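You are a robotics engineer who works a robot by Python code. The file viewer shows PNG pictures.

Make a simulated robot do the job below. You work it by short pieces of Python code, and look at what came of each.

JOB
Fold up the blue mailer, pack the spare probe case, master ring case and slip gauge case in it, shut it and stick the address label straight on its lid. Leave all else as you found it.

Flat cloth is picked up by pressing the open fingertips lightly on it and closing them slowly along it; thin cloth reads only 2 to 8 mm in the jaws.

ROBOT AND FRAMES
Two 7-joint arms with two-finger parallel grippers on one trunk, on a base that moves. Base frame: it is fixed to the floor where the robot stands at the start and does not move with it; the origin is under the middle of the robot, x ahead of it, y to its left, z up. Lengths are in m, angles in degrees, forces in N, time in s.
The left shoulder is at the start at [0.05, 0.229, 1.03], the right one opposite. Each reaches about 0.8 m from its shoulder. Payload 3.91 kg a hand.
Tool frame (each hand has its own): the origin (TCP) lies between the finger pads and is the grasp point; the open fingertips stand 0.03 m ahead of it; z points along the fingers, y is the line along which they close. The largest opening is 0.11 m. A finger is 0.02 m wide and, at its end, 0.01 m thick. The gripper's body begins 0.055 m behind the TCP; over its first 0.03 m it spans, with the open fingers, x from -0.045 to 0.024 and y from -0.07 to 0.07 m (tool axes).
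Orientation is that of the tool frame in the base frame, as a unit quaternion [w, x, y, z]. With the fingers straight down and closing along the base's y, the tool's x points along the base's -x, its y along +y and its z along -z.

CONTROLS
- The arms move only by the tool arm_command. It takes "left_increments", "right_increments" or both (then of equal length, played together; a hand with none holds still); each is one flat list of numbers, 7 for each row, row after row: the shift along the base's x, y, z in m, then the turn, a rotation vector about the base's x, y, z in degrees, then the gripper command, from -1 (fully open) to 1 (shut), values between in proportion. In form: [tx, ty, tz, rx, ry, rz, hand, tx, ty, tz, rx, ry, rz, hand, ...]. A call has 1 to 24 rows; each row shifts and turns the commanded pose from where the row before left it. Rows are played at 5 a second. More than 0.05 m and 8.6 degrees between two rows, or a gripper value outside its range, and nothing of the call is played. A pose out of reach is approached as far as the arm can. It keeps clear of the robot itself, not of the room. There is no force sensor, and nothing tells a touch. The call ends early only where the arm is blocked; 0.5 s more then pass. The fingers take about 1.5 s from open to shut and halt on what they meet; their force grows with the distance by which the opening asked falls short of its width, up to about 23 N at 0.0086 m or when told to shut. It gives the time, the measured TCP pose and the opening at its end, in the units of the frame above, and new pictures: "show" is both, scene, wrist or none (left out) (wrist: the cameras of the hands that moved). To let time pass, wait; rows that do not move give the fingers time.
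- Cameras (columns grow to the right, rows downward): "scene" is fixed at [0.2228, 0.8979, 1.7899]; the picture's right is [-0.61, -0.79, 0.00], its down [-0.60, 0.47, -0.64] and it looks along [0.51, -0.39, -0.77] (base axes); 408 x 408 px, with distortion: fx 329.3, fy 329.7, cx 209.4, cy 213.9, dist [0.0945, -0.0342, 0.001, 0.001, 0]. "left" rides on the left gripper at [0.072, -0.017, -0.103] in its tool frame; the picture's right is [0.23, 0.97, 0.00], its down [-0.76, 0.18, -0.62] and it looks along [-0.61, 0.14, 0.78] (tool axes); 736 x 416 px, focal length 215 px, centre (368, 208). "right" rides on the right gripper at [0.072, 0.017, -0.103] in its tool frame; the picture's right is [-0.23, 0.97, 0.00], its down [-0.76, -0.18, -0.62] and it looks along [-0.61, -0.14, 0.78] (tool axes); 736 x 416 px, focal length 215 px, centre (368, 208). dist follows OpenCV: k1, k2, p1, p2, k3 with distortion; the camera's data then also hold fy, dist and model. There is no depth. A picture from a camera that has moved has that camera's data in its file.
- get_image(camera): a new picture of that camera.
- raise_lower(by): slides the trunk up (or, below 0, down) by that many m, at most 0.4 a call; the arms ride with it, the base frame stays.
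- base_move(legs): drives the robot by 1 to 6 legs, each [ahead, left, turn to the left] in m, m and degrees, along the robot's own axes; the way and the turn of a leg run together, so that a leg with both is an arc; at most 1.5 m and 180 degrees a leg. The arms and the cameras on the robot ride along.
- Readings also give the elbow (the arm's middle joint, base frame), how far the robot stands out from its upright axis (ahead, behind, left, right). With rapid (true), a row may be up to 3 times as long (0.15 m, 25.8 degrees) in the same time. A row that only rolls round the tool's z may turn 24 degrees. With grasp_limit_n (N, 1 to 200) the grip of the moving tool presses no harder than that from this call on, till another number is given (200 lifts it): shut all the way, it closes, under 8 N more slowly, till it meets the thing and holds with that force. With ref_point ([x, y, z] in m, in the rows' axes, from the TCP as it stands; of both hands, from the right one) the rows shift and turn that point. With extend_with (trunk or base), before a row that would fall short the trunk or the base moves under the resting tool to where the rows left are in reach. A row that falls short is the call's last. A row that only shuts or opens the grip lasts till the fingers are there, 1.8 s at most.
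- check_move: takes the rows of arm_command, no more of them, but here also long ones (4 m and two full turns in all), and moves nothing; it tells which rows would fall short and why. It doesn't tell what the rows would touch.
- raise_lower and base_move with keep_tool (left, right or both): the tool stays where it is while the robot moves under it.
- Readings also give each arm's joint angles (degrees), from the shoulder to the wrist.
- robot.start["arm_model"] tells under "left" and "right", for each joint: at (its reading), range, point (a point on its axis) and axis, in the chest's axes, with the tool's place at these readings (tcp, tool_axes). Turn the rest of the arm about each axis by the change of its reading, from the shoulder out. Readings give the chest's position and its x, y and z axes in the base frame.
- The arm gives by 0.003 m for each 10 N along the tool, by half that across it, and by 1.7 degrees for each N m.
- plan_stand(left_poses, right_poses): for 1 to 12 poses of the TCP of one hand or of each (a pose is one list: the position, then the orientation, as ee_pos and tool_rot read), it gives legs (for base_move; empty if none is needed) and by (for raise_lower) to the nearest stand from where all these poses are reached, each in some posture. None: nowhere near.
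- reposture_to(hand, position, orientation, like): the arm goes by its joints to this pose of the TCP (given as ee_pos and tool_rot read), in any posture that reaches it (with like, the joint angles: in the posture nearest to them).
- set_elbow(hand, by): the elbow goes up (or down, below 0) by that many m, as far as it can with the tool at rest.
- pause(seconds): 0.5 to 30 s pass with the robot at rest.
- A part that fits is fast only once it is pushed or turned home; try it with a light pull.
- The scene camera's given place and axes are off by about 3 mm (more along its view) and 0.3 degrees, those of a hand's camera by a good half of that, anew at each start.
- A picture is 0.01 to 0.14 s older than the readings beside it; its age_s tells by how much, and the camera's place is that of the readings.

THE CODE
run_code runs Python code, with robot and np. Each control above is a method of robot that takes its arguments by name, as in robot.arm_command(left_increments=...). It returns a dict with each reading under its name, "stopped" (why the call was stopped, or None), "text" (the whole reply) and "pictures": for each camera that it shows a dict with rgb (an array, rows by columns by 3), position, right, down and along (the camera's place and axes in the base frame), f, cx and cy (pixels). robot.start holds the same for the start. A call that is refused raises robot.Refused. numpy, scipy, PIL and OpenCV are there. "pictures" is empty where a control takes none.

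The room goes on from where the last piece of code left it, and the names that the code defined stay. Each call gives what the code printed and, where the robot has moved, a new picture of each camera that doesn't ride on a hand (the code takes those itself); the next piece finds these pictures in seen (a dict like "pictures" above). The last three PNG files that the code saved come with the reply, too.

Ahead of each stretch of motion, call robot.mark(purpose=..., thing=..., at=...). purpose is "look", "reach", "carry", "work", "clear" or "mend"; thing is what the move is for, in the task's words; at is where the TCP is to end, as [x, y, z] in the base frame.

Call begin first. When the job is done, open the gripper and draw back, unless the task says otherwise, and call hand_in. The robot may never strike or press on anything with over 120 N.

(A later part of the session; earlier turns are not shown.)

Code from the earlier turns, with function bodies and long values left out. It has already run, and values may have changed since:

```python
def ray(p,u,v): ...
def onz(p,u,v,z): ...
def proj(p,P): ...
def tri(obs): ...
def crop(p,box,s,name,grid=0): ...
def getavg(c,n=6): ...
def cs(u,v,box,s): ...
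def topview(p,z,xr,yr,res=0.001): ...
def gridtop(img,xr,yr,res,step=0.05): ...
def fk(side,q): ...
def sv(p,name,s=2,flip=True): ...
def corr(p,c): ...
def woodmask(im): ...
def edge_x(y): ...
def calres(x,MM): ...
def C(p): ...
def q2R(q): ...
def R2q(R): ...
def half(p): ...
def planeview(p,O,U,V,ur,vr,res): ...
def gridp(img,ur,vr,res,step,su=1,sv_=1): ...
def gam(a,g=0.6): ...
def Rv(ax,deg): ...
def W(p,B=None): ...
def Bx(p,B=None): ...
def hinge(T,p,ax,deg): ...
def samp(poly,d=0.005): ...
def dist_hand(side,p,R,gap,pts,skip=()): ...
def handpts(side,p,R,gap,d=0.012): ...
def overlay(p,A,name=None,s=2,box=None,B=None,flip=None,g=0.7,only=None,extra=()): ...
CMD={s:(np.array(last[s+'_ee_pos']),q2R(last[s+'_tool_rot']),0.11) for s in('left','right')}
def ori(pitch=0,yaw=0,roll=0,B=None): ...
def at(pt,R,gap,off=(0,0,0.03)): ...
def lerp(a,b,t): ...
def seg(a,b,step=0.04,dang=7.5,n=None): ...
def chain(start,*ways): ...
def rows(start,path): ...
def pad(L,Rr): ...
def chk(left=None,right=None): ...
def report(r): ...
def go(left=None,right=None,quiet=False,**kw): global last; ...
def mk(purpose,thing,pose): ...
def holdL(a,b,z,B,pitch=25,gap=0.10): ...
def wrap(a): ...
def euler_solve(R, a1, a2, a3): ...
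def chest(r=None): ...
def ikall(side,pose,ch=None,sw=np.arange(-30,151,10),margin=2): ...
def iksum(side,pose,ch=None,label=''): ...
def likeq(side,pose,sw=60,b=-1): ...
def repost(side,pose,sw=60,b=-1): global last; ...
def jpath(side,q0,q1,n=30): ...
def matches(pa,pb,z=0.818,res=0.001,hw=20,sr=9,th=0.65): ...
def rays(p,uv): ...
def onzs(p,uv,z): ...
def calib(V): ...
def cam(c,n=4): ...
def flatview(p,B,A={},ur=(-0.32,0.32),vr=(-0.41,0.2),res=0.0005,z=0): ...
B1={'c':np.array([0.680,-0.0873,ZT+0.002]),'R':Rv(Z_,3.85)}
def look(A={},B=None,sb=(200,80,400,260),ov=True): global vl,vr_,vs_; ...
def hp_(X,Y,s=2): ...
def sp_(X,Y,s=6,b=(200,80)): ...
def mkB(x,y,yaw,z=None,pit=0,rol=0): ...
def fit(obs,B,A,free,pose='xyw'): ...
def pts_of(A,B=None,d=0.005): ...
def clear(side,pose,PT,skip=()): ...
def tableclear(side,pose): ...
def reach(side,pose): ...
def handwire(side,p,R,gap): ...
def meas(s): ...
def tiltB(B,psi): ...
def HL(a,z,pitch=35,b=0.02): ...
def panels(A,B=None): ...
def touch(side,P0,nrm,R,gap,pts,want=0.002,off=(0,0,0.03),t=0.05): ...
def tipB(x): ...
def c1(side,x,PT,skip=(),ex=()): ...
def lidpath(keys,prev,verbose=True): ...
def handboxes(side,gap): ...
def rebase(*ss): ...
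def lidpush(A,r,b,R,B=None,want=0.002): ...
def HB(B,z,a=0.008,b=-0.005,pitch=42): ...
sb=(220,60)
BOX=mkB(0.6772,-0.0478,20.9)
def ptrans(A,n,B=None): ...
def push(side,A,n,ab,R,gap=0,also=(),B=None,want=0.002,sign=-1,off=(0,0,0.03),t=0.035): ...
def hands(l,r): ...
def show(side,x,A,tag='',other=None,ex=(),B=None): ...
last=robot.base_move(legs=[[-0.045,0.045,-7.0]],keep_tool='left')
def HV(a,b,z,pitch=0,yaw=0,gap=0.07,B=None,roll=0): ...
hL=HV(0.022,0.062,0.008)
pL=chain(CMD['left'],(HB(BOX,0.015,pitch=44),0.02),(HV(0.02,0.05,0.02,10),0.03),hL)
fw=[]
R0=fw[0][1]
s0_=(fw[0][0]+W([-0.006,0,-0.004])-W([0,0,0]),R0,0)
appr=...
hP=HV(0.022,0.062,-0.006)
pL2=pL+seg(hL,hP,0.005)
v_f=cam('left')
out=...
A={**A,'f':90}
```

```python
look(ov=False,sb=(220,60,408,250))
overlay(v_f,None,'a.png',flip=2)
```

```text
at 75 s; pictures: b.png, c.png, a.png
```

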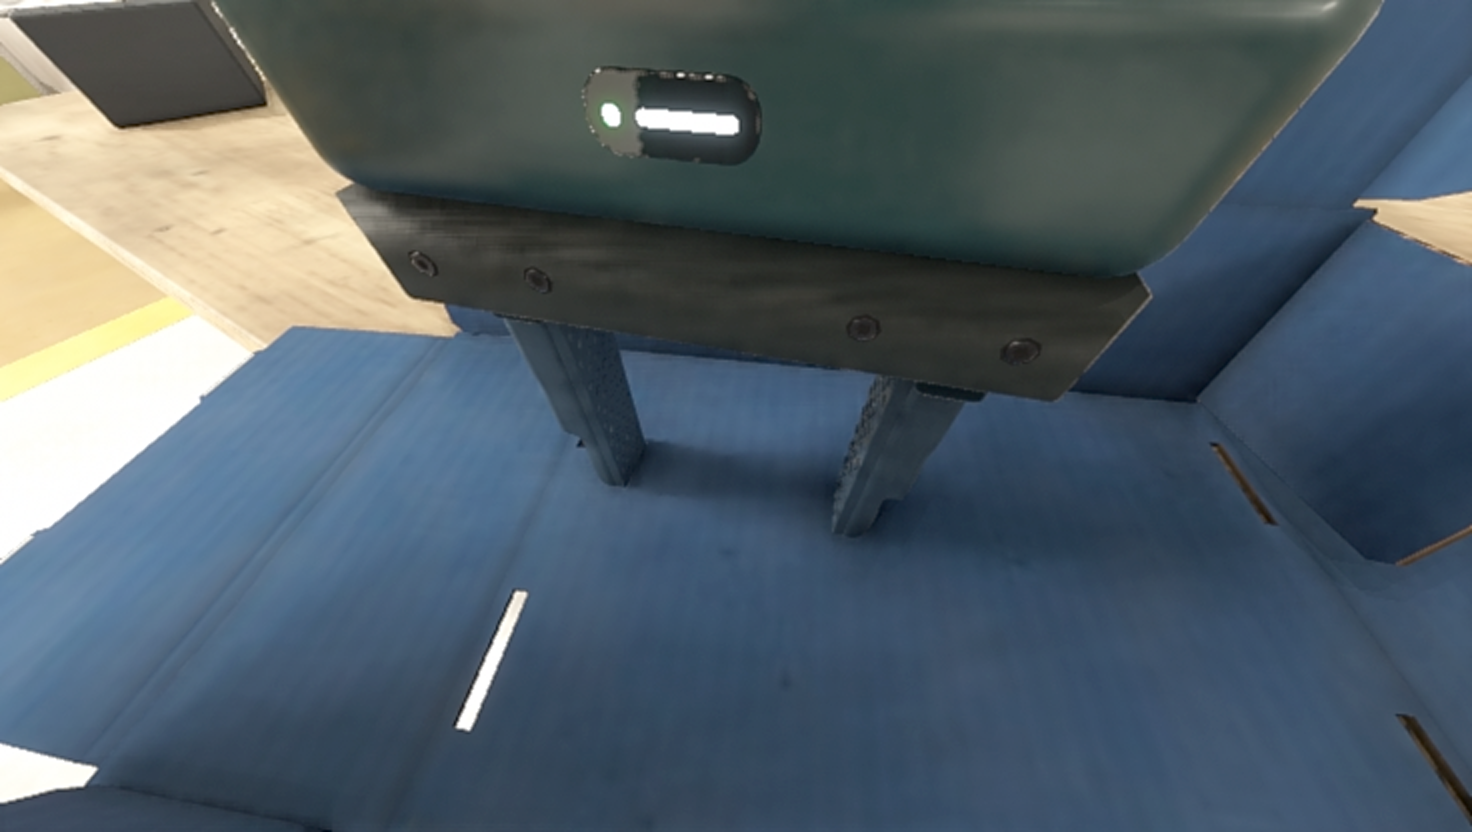

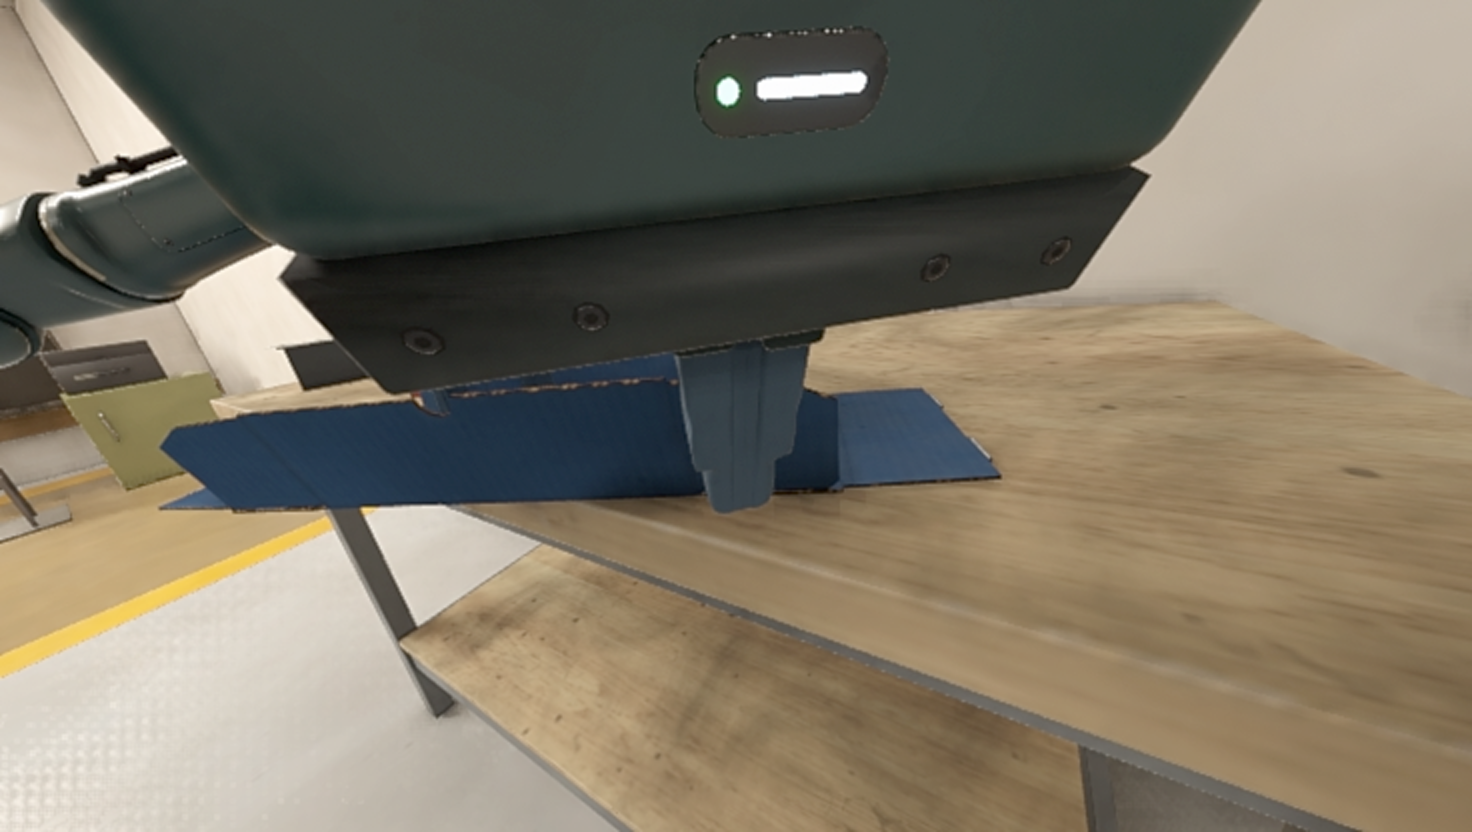

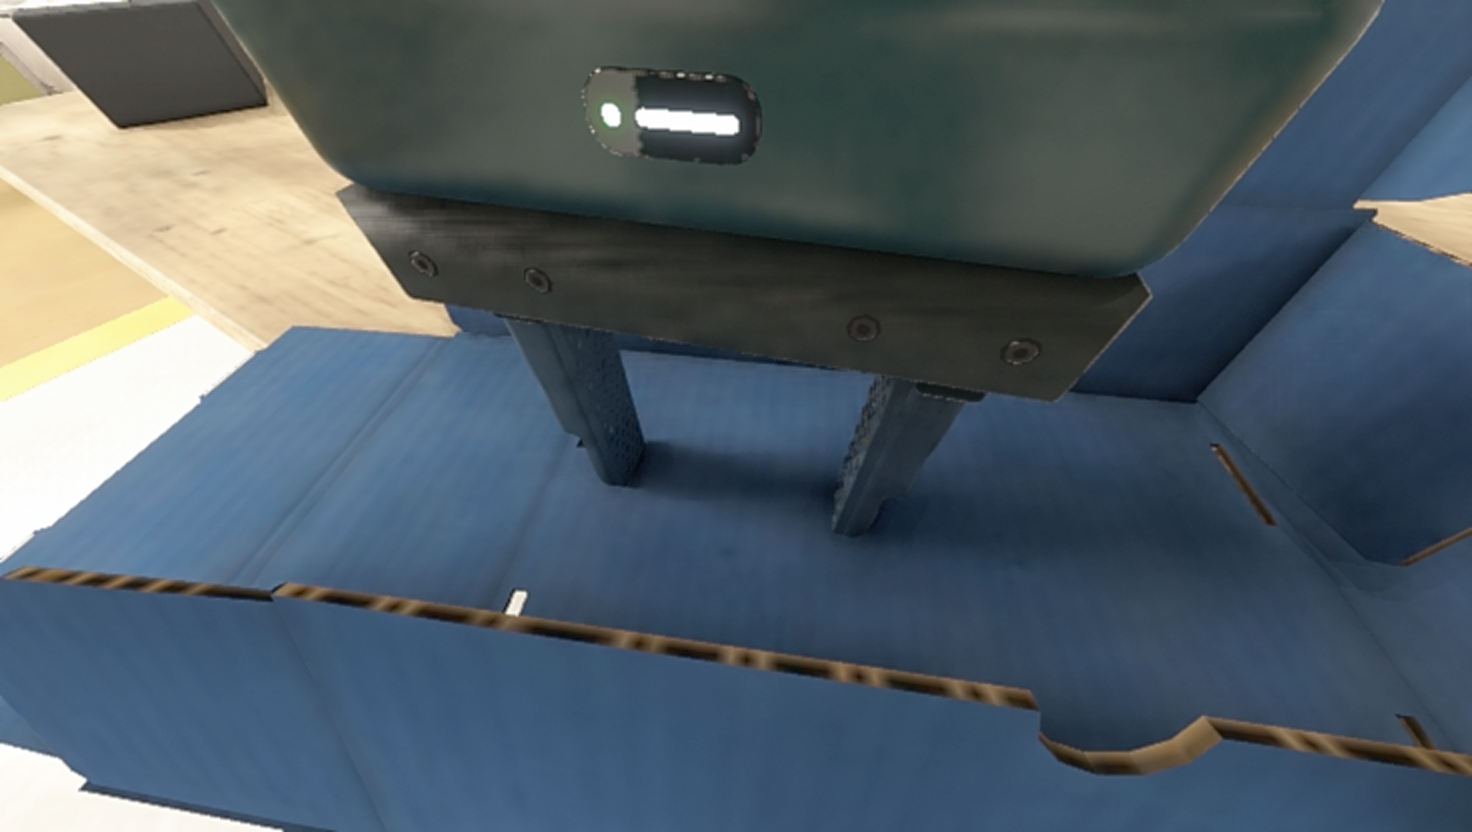

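```python
obs=[(vl,'iL',2,hp_(291,326)),(vl,'base',1,hp_(1197,401)),(vl,'kL',4,hp_(459,333)),(vl,'k',1,hp_(1377,209)),(vl,'kR',4,hp_(1400,564)),
 (vr_,'iR',2,hp_(921,389)),(vr_,'iR',3,hp_(1000,475)),(vr_,'iL',3,hp_(159,507)),(vr_,'fL',3,hp_(160,447)),(vr_,'f',2,hp_(240,415)),(vr_,'fR',3,hp_(837,399)),(vr_,'fR',4,hp_(838,485)),
 (vs_,'iR',3,sp_(807,556,6,sb)),(vs_,'iL',2,sp_(380,1039,6,sb))]
BOX,A=fit(obs,BOX,A,['k','f','kR'],'xyw')
_,Af=fit([(v_f,'f',2,hp_(277,585)),(v_f,'f',(1,2),hp_(1030,692))],BOX,{**A,'f':125},['f'],'')
print(np.round(Bx(panels(A)['base'],B1)*1000))
look(A,BOX,sb=(220,60,408,250))
```

```text
{'x': 0.6904, 'y': -0.0437, 'w': 27.0974, 'k': 81.819, 'f': 75.0235, 'kR': 83.8936} res [1.4, 1.3, 1.8, 2.9, 2.1, 0.9, 0.8, 0.2, 0.5, 1.0, 0.2, 0.4, 0.9, 0.7]
{'f': 120.0644} res [9.4, 0.5]
[[ -13. -106.    0.]
 [ 139.  -40.    0.]
 [  39.  191.    0.]
 [-112.  126.    0.]]
at 75 s; pictures: a.png, b.png, c.png
```

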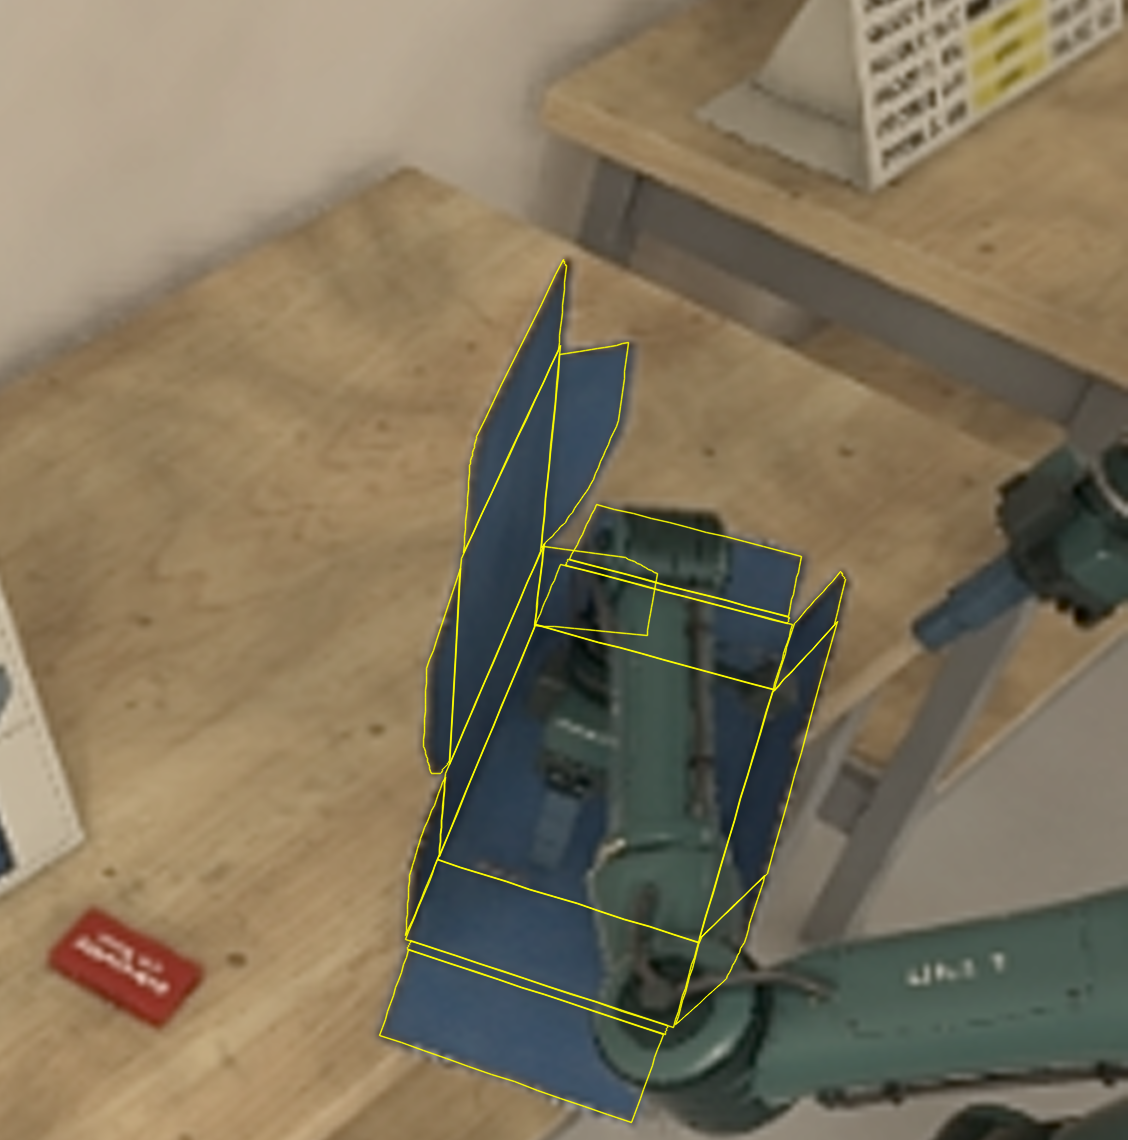

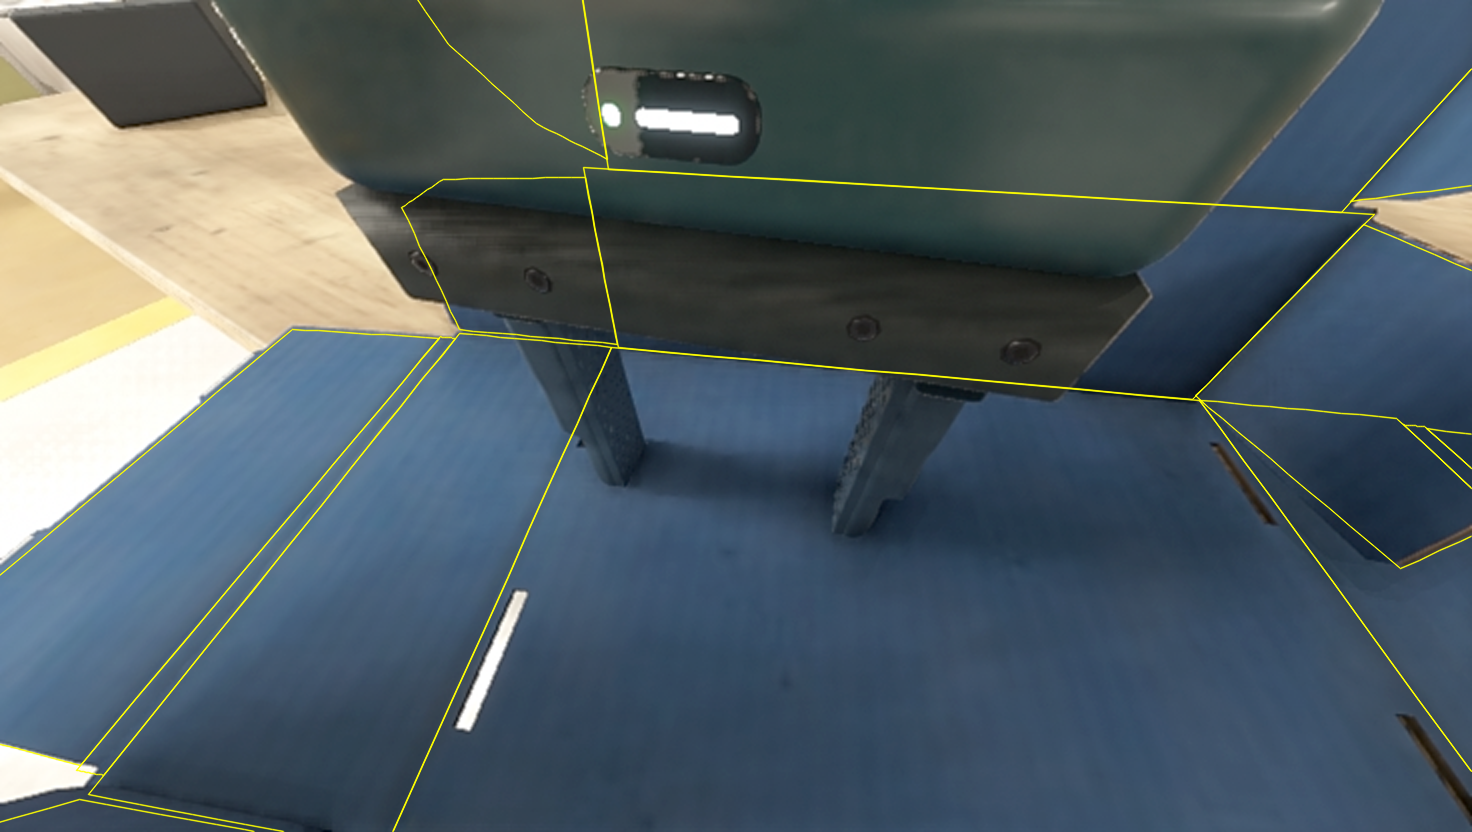

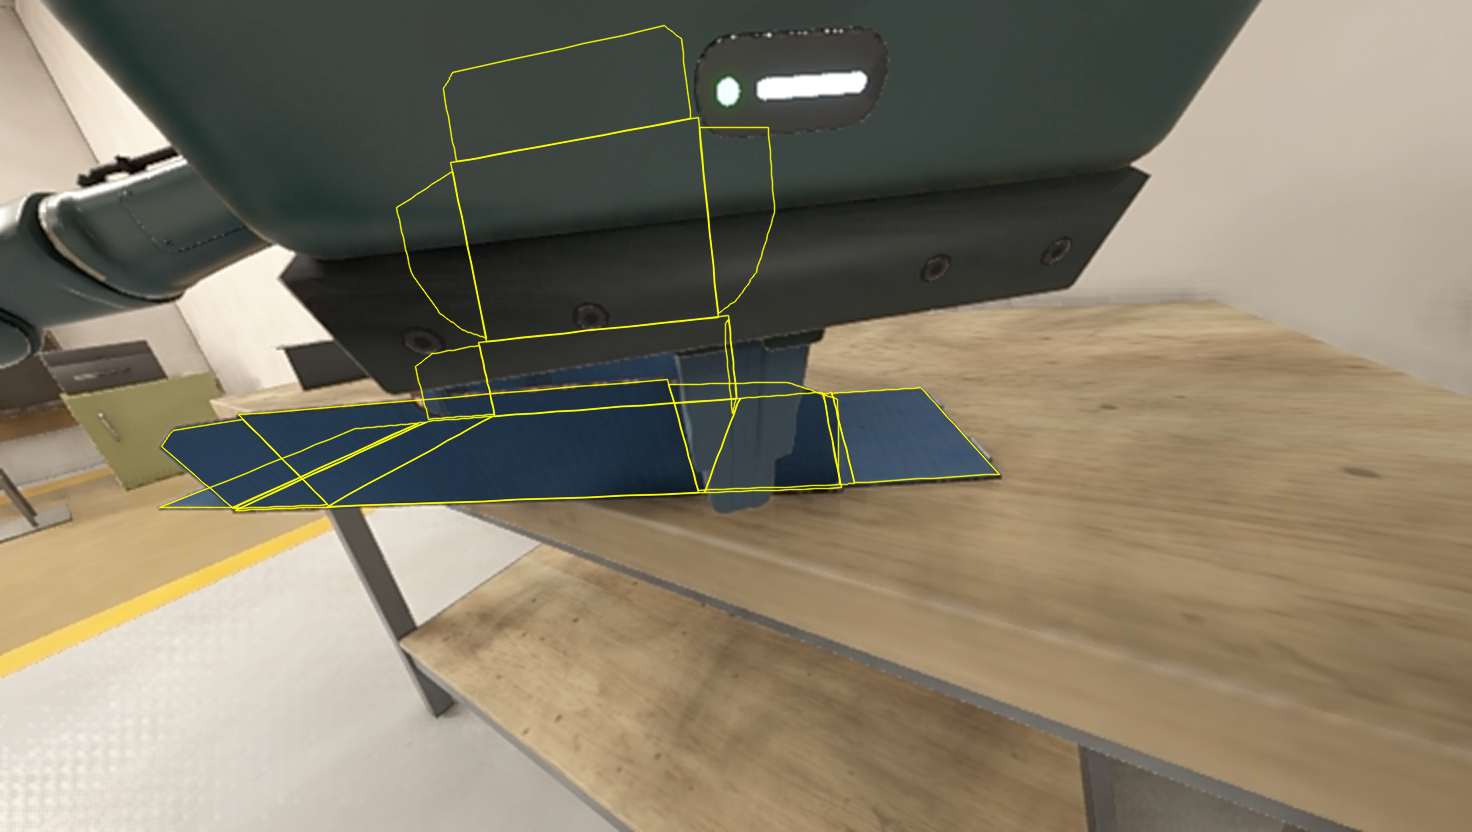

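```python
lm=meas('left')
fw=[]
for f in [76,88,100,111,121,130,137,142,145]:
    AA={**A,'f':f};x,part=push('right',AA,'f',(-0.0825-0.060,-0.05),ori(32-8*(f-76)/70,25,0),t=0.04);fw.append(x);show('right',x,AA,str(f)+part,other=lm,ex=('f',))
show('left',lm,{**A,'f':145},ex=('base',))
pre=(fw[0][0]+W([-0.015,0,0])-W([0,0,0]),fw[0][1],0)
appr=chain(CMD['right'],(pre,0.035))
for x in appr: show('right',x,A,'app',other=lm)
A2={**A,'f':90};ear=[]
for f in [0,13,26,39,52,65,78,91,104,116,126,134,140,143]:
    AA={**A2,'fR':f};x,part=push('right',AA,'fR',(-0.0825-0.038,-0.123-0.058),ori(42,55+f*0.33,0));ear.append(x);show('right',x,AA,str(f)+part,other=lm,ex=('fR',))
mid=chain(fw[-1],(at(W([-0.07,-0.055,0.066]),ori(26,25,0),0),0.02),(at(W([-0.108,-0.07,0.062]),ori(30,30,0),0),0.025),(at(W([-0.115,-0.175,0.042]),ear[0][1],0),0.04))
chk(right=appr+fw+mid+ear)
```

```text
76tip- [-0.111 -0.05   0.055] g0.000 | fing fR:fin- 57 | body f:body 60 | rch 0.28 tbl 0.051 hand 0.076
88tip- [-0.099 -0.05   0.059] g0.000 | fing base:tip- 58 | body f:body 64 | rch 0.29 tbl 0.056 hand 0.067
100tip- [-0.085 -0.05   0.061] g0.000 | fing base:tip- 57 | body f:body 67 | rch 0.31 tbl 0.058 hand 0.059
111tip- [-0.072 -0.05   0.06 ] g0.000 | fing base:tip- 56 | body f:body 70 | rch 0.32 tbl 0.057 hand 0.046
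121tip- [-0.06  -0.05   0.057] g0.000 | fing base:tip- 52 | body f:body 72 | rch 0.34 tbl 0.054 hand 0.036
130tip- [-0.05  -0.05   0.051] g0.000 | fing base:tip+ 47 | body f:body 73 | rch 0.35 tbl 0.049 hand 0.029
137tip- [-0.044 -0.05   0.046] g0.000 | fing base:tip+ 42 | body f:body 74 | rch 0.36 tbl 0.044 hand 0.026
142tip- [-0.039 -0.05   0.042] g0.000 | fing base:tip+ 38 | body kR:body 74 | rch 0.37 tbl 0.040 hand 0.026
145tip- [-0.037 -0.05   0.039] g0.000 | fing base:tip+ 35 | body kR:body 70 | rch 0.37 tbl 0.037 hand 0.025
 [0.018 0.063 0.001] g0.070 | fing oL:tip+ 17 | body lid:bodb 28 | rch 0.45 tbl 0.003 hand 0.180
app [-0.149 -0.131  0.047] g0.000 | fing fR:tip- 40 | body fR:body 87 | rch 0.25 tbl 0.044 hand 0.157
app [-0.141 -0.104  0.05 ] g0.000 | fing f:tip- 32 | body fR:body 80 | rch 0.26 tbl 0.047 hand 0.136
app [-0.134 -0.077  0.052] g0.000 | fing f:tip- 23 | body fR:body 75 | rch 0.26 tbl 0.049 hand 0.111
app [-0.126 -0.05   0.055] g0.000 | fing f:tip- 15 | body f:body 67 | rch 0.27 tbl 0.051 hand 0.087
0tip- [-0.097 -0.181  0.038] g0.000 | fing oR:tip- 33 | body fR:body 67 | rch 0.38 tbl 0.033 hand 0.191
13tip- [-0.083 -0.183  0.038] g0.000 | fing oR:tip- 31 | body fR:body 70 | rch 0.40 tbl 0.033 hand 0.187
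26tip- [-0.07  -0.181  0.038] g0.000 | fing oR:tip+ 31 | body fR:body 72 | rch 0.42 tbl 0.033 hand 0.182
39tip- [-0.056 -0.176  0.038] g0.000 | fing oR:tip- 31 | body fR:bodb 72 | rch 0.44 tbl 0.033 hand 0.174
52tip- [-0.044 -0.168  0.038] g0.000 | fing oR:tip+ 31 | body iR:cam 68 | rch 0.46 tbl 0.033 hand 0.164
65tip- [-0.035 -0.158  0.038] g0.000 | fing oR:tip+ 31 | body iR:cam 63 | rch 0.47 tbl 0.033 hand 0.152
78tip- [-0.028 -0.145  0.038] g0.000 | fing kR:tip- 30 | body dR:body 52 | rch 0.48 tbl 0.033 hand 0.140
91tip+ [-0.024 -0.132  0.038] g0.000 | fing kR:tip- 26 | body dR:body 37 | rch 0.49 tbl 0.033 hand 0.128
104tip+ [-0.023 -0.12   0.038] g0.000 | fing kR:tip- 24 | body dR:body 29 | rch 0.50 tbl 0.033 hand 0.116
116tip+ [-0.025 -0.109  0.038] g0.000 | fing kR:fin- 22 | body dR:body 24 | rch 0.50 tbl 0.033 hand 0.105
126tip+ [-0.028 -0.1    0.038] g0.000 | fing kR:fin- 24 | body dR:body 22 | rch 0.50 tbl 0.033 hand 0.096
134tip+ [-0.031 -0.093  0.038] g0.000 | fing kR:fin- 26 | body dR:body 21 | rch 0.51 tbl 0.033 hand 0.090
140tip+ [-0.035 -0.087  0.038] g0.000 | fing kR:fin- 28 | body dR:body 21 | rch 0.51 tbl 0.033 hand 0.086
143tip+ [-0.037 -0.085  0.038] g0.000 | fing kR:fin- 29 | body kR:body 19 | rch 0.51 tbl 0.033 hand 0.084
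every row is in reach
at 75 s; pictures: scene
```

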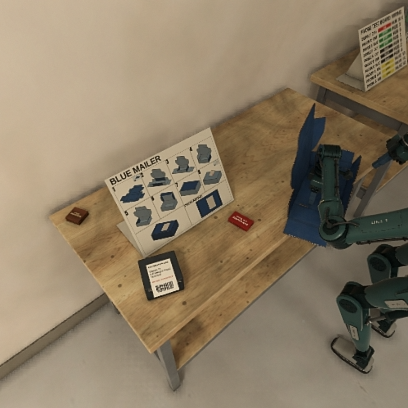

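```python
def sh(x,d,B=None): return (x[0]+(B or BOX)['R']@np.array(d,float),x[1],x[2])
mk('work','blue mailer front wall',fw[-1]);go([sh(CMD['left'],[0,0,-0.0025])],appr+fw+[fw[-1]])
v_f=cam('left')
mk('reach','blue mailer front right ear',mid[-1]);go(right=mid)
look(A2,BOX,sb=(220,60,408,250));overlay(v_f,{**A,'f':145},'a.png',flip=2)
```

```text
left [0.6782 0.0203 0.8541] err mm [2.6 2.3 9.3] deg [ 0.2 -0.5  0.3] gap 0.0703 q [45.8, 21.6, -55.5, 93.8, 48.8, -103.5, 67.8] elb [0.4606, 0.2201, 0.9842]
right [ 0.6722 -0.1157  0.8944] err mm [-0.9 -1.1  4.6] deg [-0.2 -0.3  0. ] gap 0.0001 q [21.9, 5.2, -31.6, 112.5, 21.0, -103.3, -3.2] elb [0.4541, -0.3589, 0.8993]
t 78.3 chest [0.2394, -0.1385, 1.1819] stopped None
left [0.6782 0.0203 0.8541] err mm [2.6 2.3 9.3] deg [ 0.2 -0.4  0.3] gap 0.0703 q [45.9, 21.5, -55.5, 93.9, 49.0, -103.7, 67.9] elb [0.4622, 0.222, 0.9813]
right [ 0.6648 -0.2728  0.8892] err mm [-0.2 -1.   1.6] deg [ 0.1 -0.2 -0.3] gap 0.0001 q [5.9, 28.8, -2.8, 115.3, 67.3, -90.7, -49.7] elb [0.3878, -0.4994, 0.9129]
t 81.2 chest [0.2406, -0.1387, 1.1806] stopped None
at 81 s; pictures: scene, b.png, c.png, a.png
```

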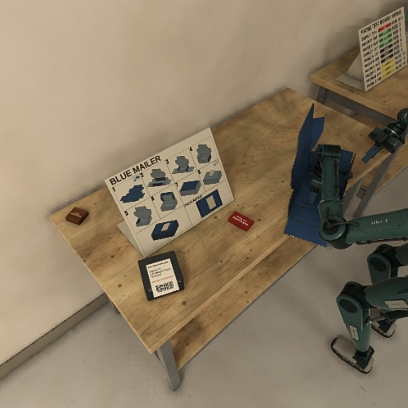

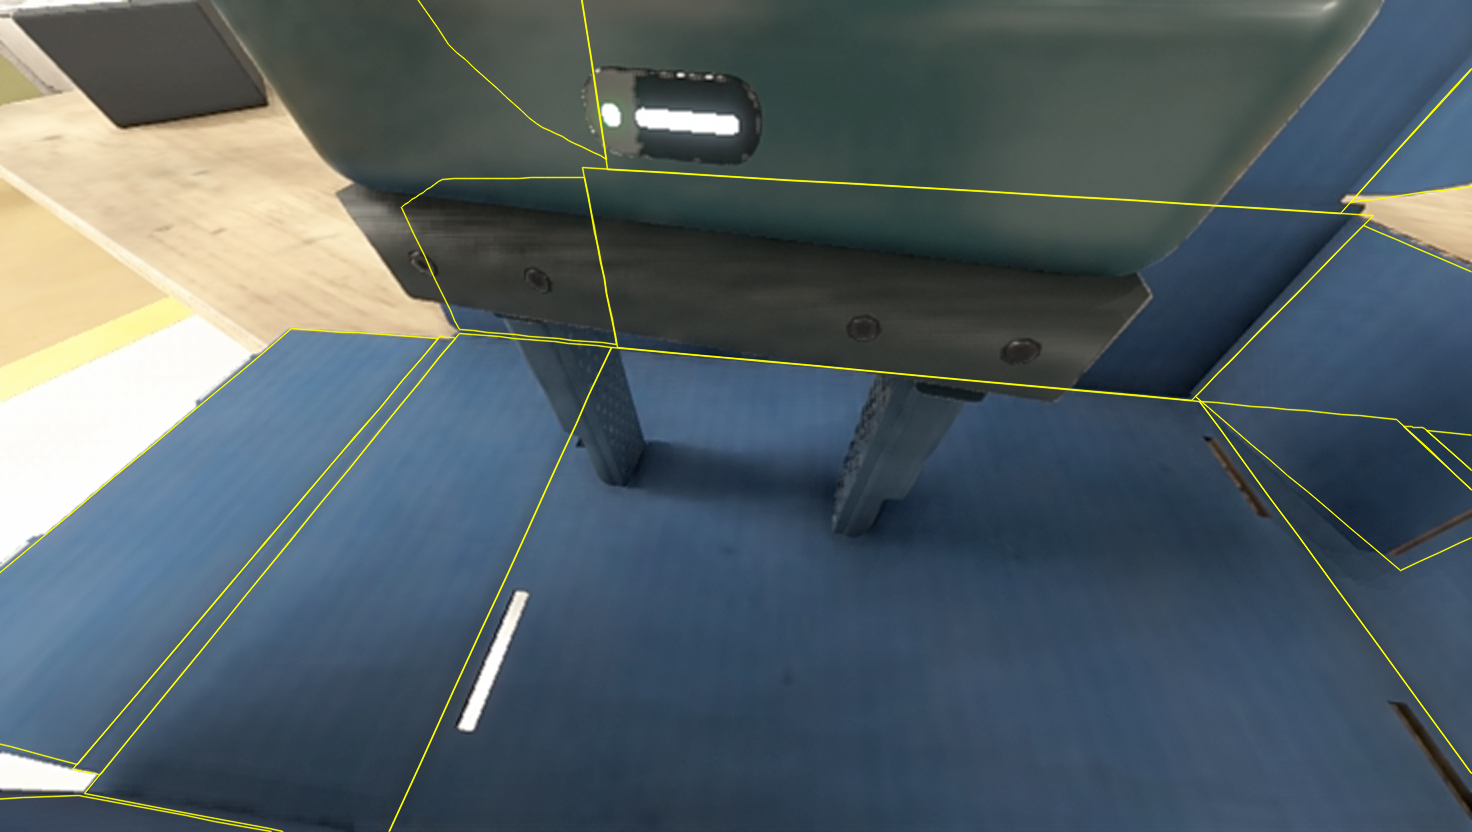

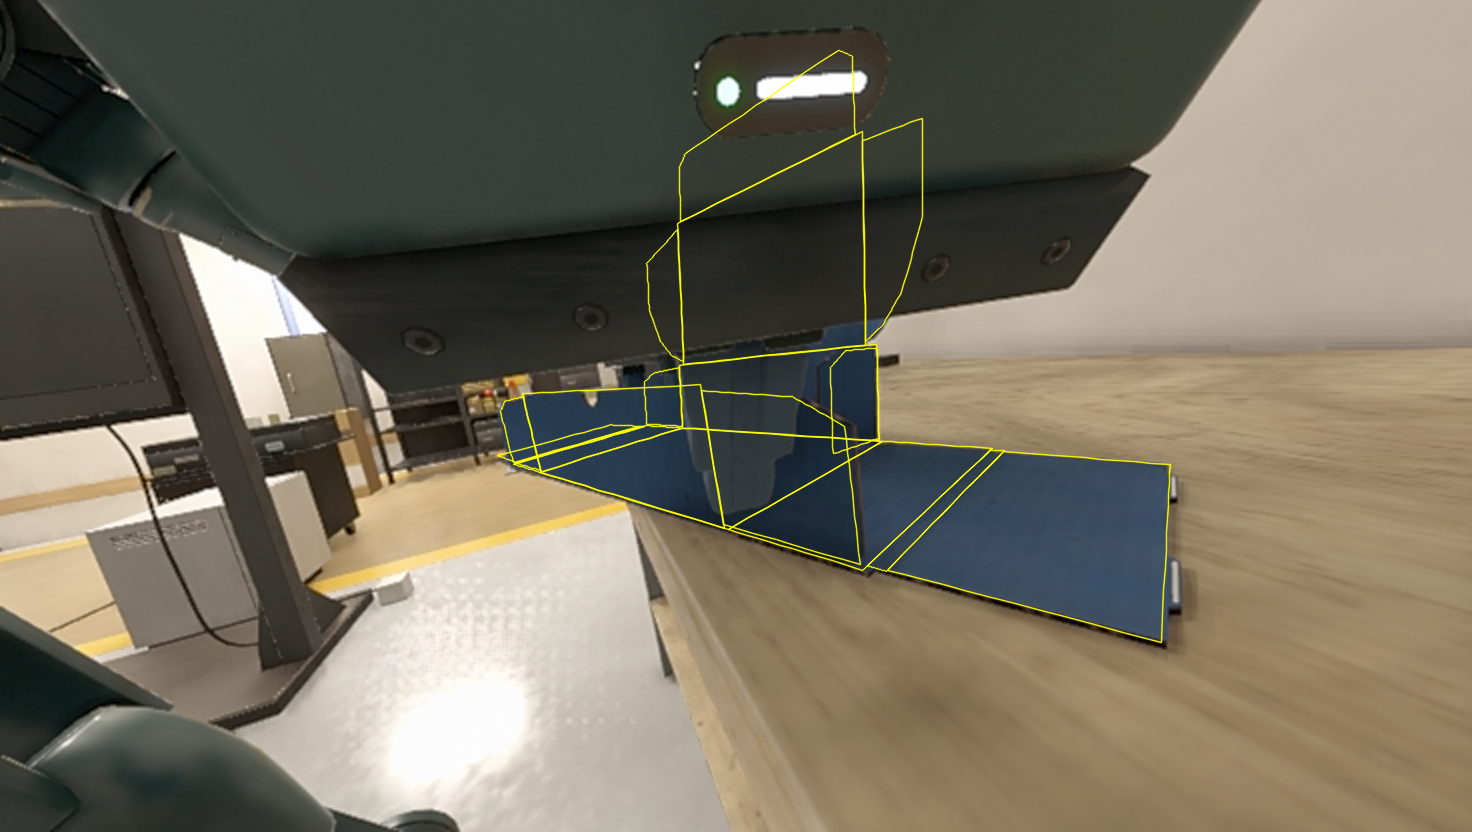

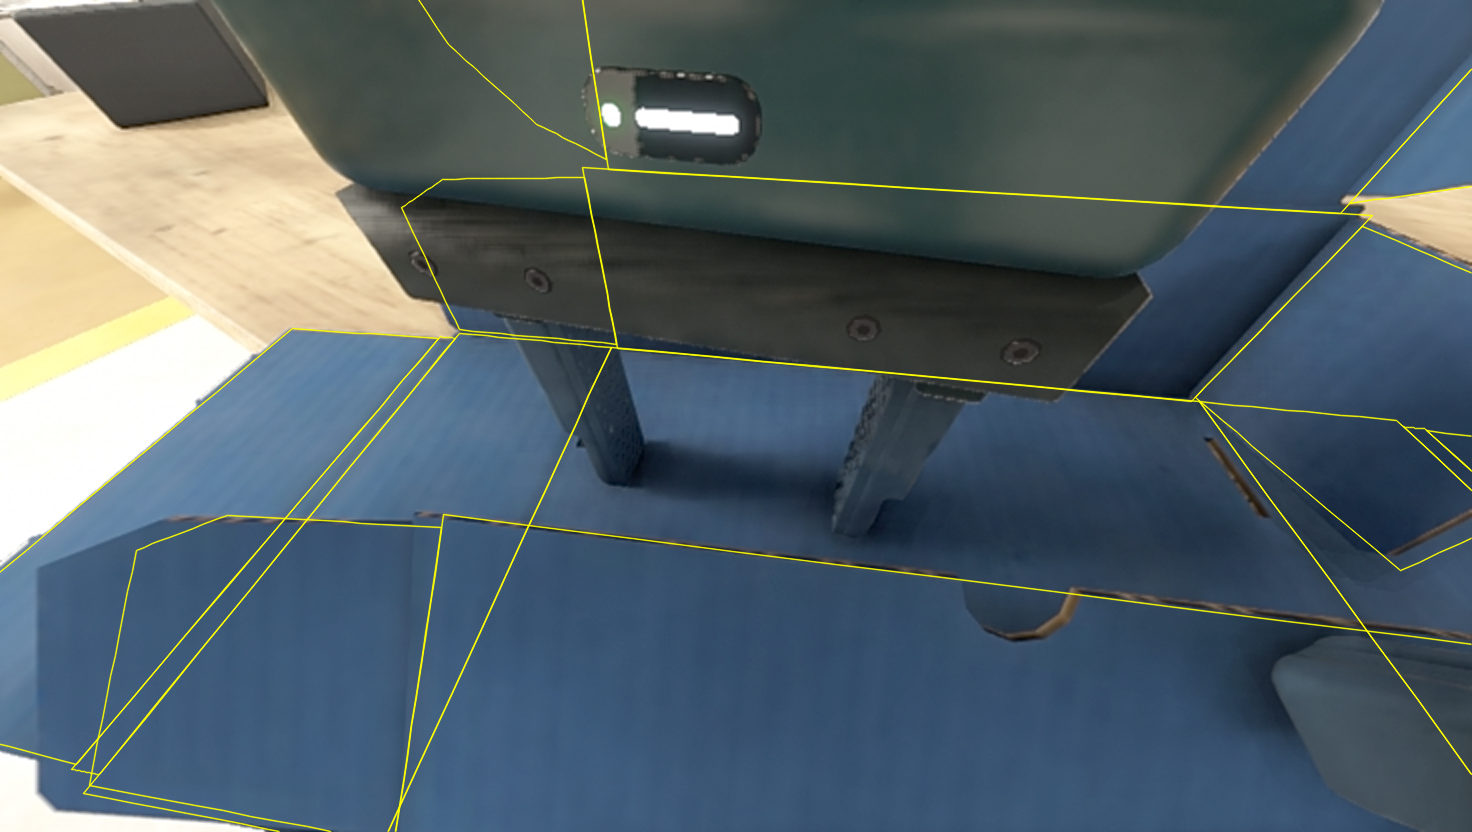

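```python
BOX=mkB(0.6912,-0.0432,27.6);A={**A,'f':89}
ear=[push('right',{**A,'fR':f},'fR',(-0.0825-0.040,-0.123-0.058),ori(42,55+f*0.33,0))[0] for f in [0,13,26,39,52,65,78,91,104,116,126,134,140,143]]
mk('work','blue mailer front right ear',ear[-1]);go(right=seg(CMD['right'],ear[0],0.02)+ear[1:]+[ear[-1]])
out=chain(CMD['right'],(at(W([-0.02,-0.12,0.045]),ori(42,95,0),0),0.015),(at(W([-0.04,-0.19,0.06]),ori(42,75,0),0),0.03),(at(W([-0.14,-0.27,0.10]),ori(42,30,0),0),0.04))
mk('clear','blue mailer front right ear',out[-1]);go(right=out)
A={**A,'fR':90};look(A,BOX,sb=(220,60,408,250))
```

```text
left [0.6782 0.0205 0.8541] err mm [2.6 2.5 9.3] deg [ 0.2 -0.4  0.2] gap 0.0703 q [45.9, 21.6, -55.5, 93.8, 49.0, -103.6, 67.6] elb [0.4646, 0.2236, 0.9823]
right [ 0.7113 -0.1534  0.8881] err mm [ 0.7 -2.2  1.7] deg [-0.  -0.3 -0. ] gap 0.0001 q [42.4, 16.9, -33.7, 75.4, 78.0, -103.9, -83.9] elb [0.5463, -0.4091, 0.9693]
t 84.6 chest [0.2406, -0.1392, 1.18] stopped None
left [0.6781 0.0205 0.8541] err mm [2.5 2.5 9.3] deg [ 0.2 -0.4  0.2] gap 0.0703 q [45.9, 21.6, -55.5, 93.8, 49.0, -103.6, 67.6] elb [0.4646, 0.2236, 0.9823]
right [ 0.6818 -0.364   0.9451] err mm [ 0.3  0.3 -0.5] deg [-0.3 -0.2  0. ] gap 0.0001 q [-2.7, 45.4, 9.5, 122.9, 72.6, -79.3, -28.2] elb [0.3617, -0.5792, 0.9657]
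t 87.8 chest [0.2405, -0.1388, 1.1802] stopped None
at 88 s; pictures: scene, a.png, b.png, c.png
```

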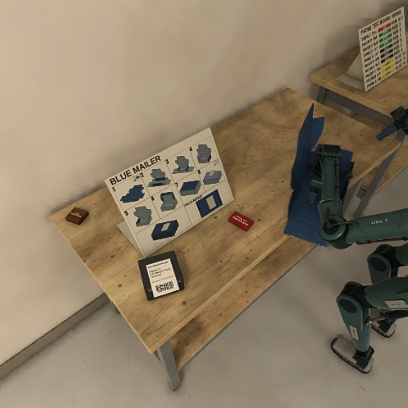

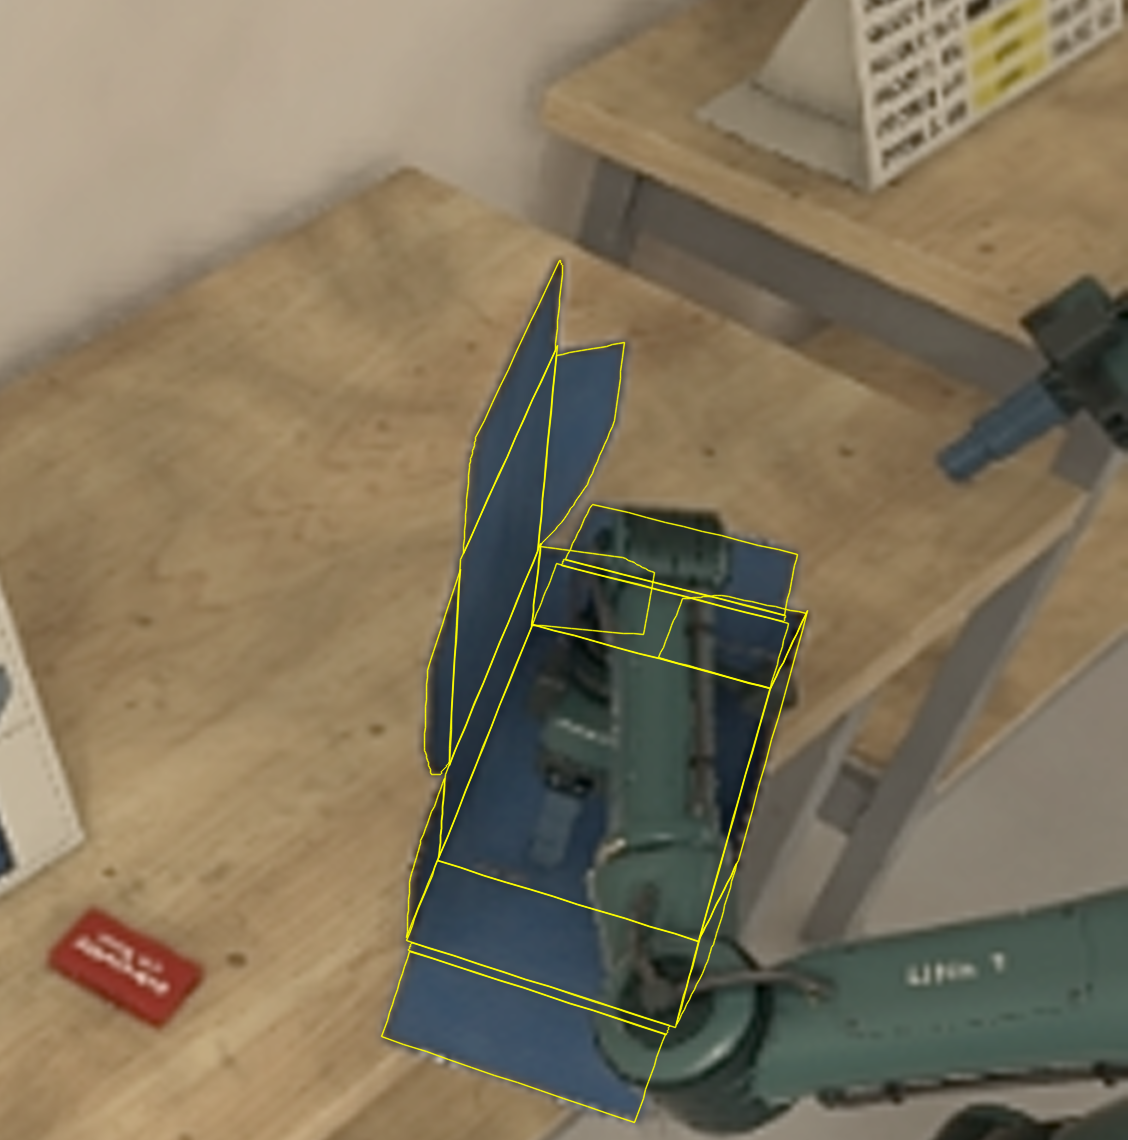

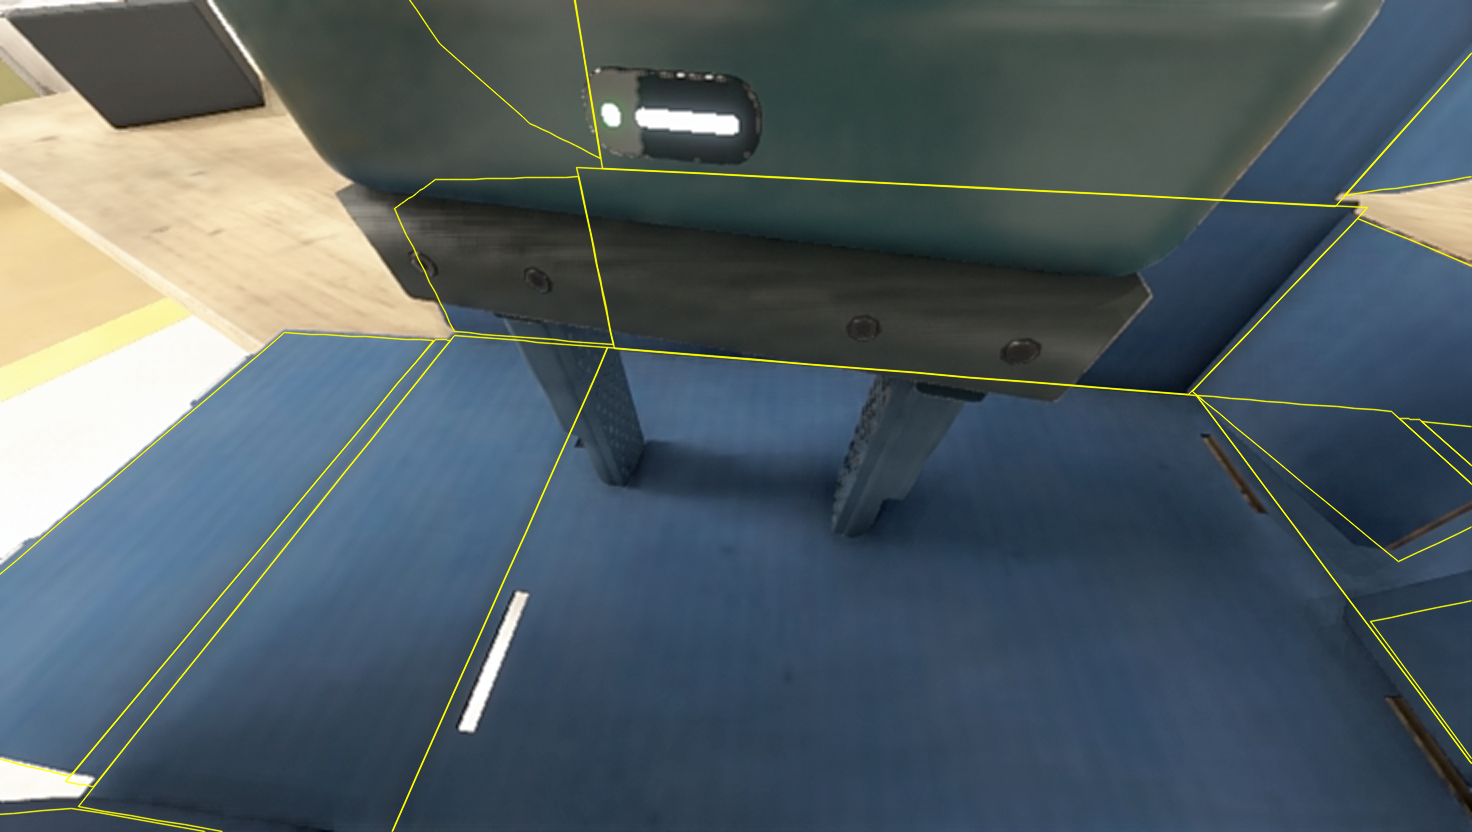

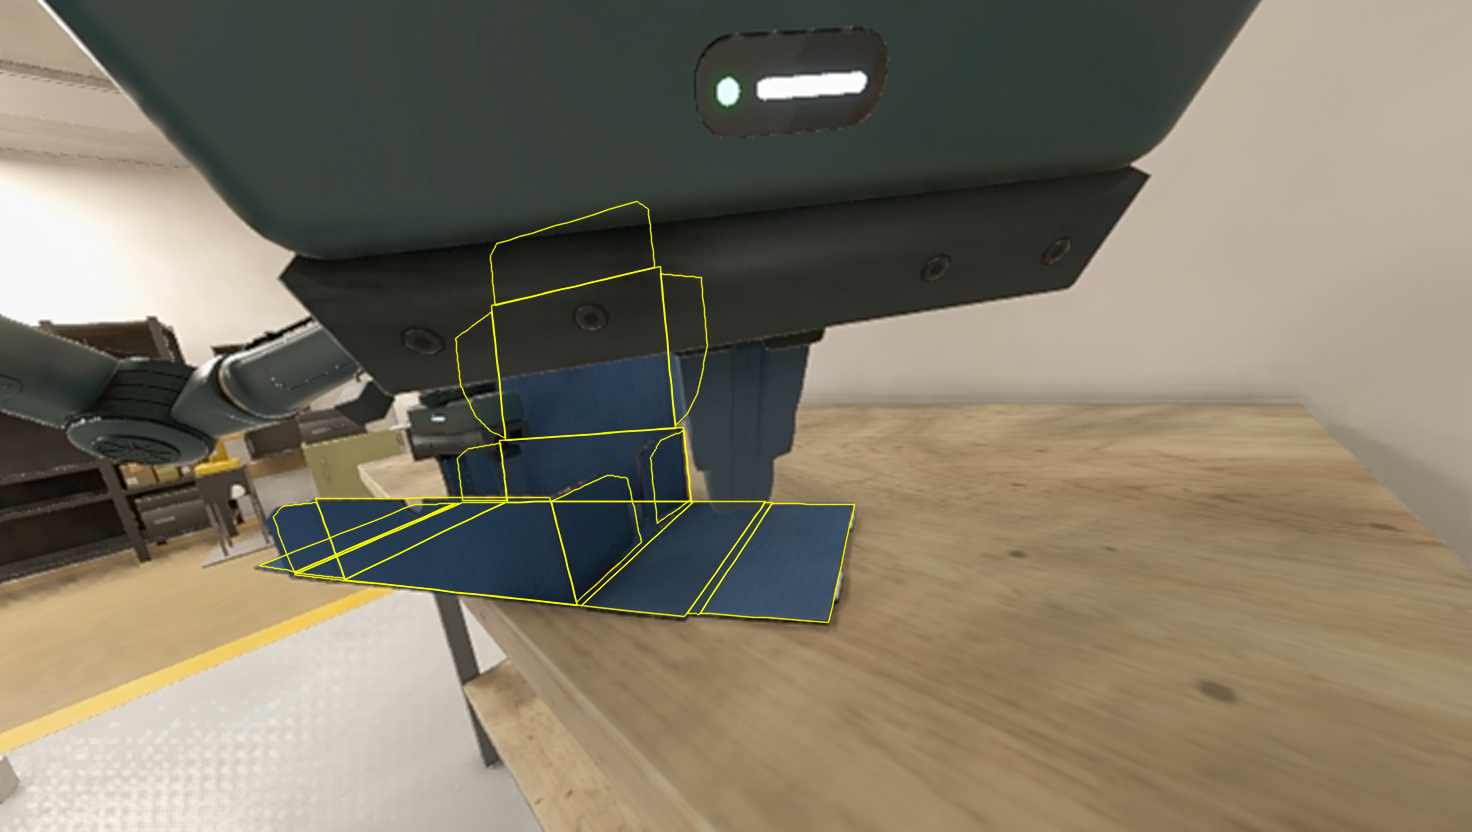

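```python
A={**A,'kR':89,'fR':91}
g0=HV(-0.083,0.028,0.040,0,-90,0.04)
pL=chain(CMD['left'],(HV(0.016,0.062,0.012),0.012),(HV(-0.005,0.055,0.06,0,-25,0.06),0.035),HV(-0.04,0.04,0.095,0,-62,0.05),HV(-0.083,0.028,0.09,0,-90,0.045),(g0,0.02))
for x in pL: show('left',x,A,'L',ex=('base',))
g1=HV(-0.083,0.028,0.040,0,-90,0.0,B1)
chk(left=pL+chain(g0,g1))
```

```text
L [0.015 0.062 0.002] g0.070 | fing oL:tip+ 19 | body lid:bodb 32 | rch 0.44 tbl 0.004 hand 0.280
L [0.016 0.062 0.012] g0.070 | fing oL:tip+ 22 | body lid:bodb 34 | rch 0.44 tbl 0.014 hand 0.281
L [0.011 0.06  0.024] g0.068 | fing oL:tip+ 32 | body lid:bodb 39 | rch 0.44 tbl 0.026 hand 0.277
L [0.005 0.059 0.036] g0.065 | fing oL:tip+ 43 | body lid:bodb 43 | rch 0.43 tbl 0.038 hand 0.274
L [0.    0.057 0.048] g0.062 | fing oL:tip+ 55 | body lid:bodb 49 | rch 0.42 tbl 0.050 hand 0.274
L [-0.005  0.055  0.06 ] g0.060 | fing f:tip- 53 | body lid:bodb 55 | rch 0.42 tbl 0.062 hand 0.272
L [-0.012  0.052  0.067] g0.058 | fing f:tip- 42 | body lid:body 58 | rch 0.42 tbl 0.069 hand 0.265
L [-0.019  0.049  0.074] g0.056 | fing f:tip- 33 | body lid:body 61 | rch 0.41 tbl 0.076 hand 0.260
L [-0.026  0.046  0.081] g0.054 | fing f:tip- 25 | body lid:body 65 | rch 0.41 tbl 0.083 hand 0.256
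L [-0.033  0.043  0.088] g0.052 | fing f:tip- 21 | body lid:body 70 | rch 0.40 tbl 0.090 hand 0.249
L [-0.04   0.04   0.095] g0.050 | fing f:tip- 23 | body lid:body 76 | rch 0.40 tbl 0.097 hand 0.244
L [-0.051  0.037  0.094] g0.049 | fing f:tip- 20 | body lid:body 85 | rch 0.39 tbl 0.096 hand 0.239
L [-0.061  0.034  0.092] g0.048 | fing f:tip- 19 | body lid:body 96 | rch 0.39 tbl 0.094 hand 0.237
L [-0.072  0.031  0.091] g0.046 | fing f:tip- 20 | body f:body 103 | rch 0.38 tbl 0.093 hand 0.237
L [-0.083  0.028  0.09 ] g0.045 | fing f:tip- 27 | body f:body 102 | rch 0.38 tbl 0.092 hand 0.231
L [-0.083  0.028  0.073] g0.043 | fing f:tip- 21 | body f:body 85 | rch 0.38 tbl 0.075 hand 0.231
L [-0.083  0.028  0.057] g0.042 | fing f:tip- 20 | body f:body 68 | rch 0.39 tbl 0.059 hand 0.231
L [-0.083  0.028  0.04 ] g0.040 | fing f:fin- 19 | body f:body 52 | rch 0.39 tbl 0.042 hand 0.230
every row is in reach
at 88 s; pictures: scene
```

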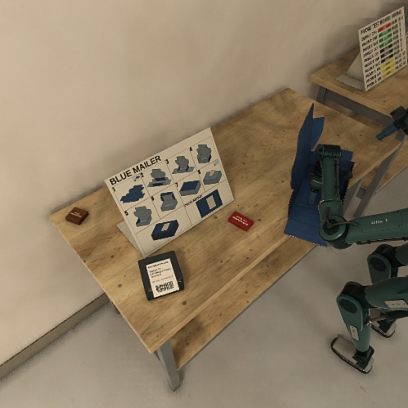

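```python
mk('reach','blue mailer front wall',g0);go(left=pL[:16])
look(A,BOX,sb=(220,60,408,250))
```

```text
left [ 0.6033 -0.0574  0.9265] err mm [-1.4 -0.6 -0.1] deg [-0.1  0.1 -0. ] gap 0.0433 q [68.9, 21.9, -79.3, 110.1, 72.4, -98.8, 14.8] elb [0.5221, 0.2283, 1.0749]
right [ 0.6825 -0.3628  0.9439] err mm [ 1.   1.5 -1.7] deg [-0.3 -0.   0.2] gap 0.0001 q [-2.3, 45.5, 9.4, 122.8, 72.8, -79.5, -28.1] elb [0.3626, -0.5781, 0.9652]
t 91.5 chest [0.2411, -0.1384, 1.1795] stopped None
at 92 s; pictures: scene, a.png, b.png, c.png
```

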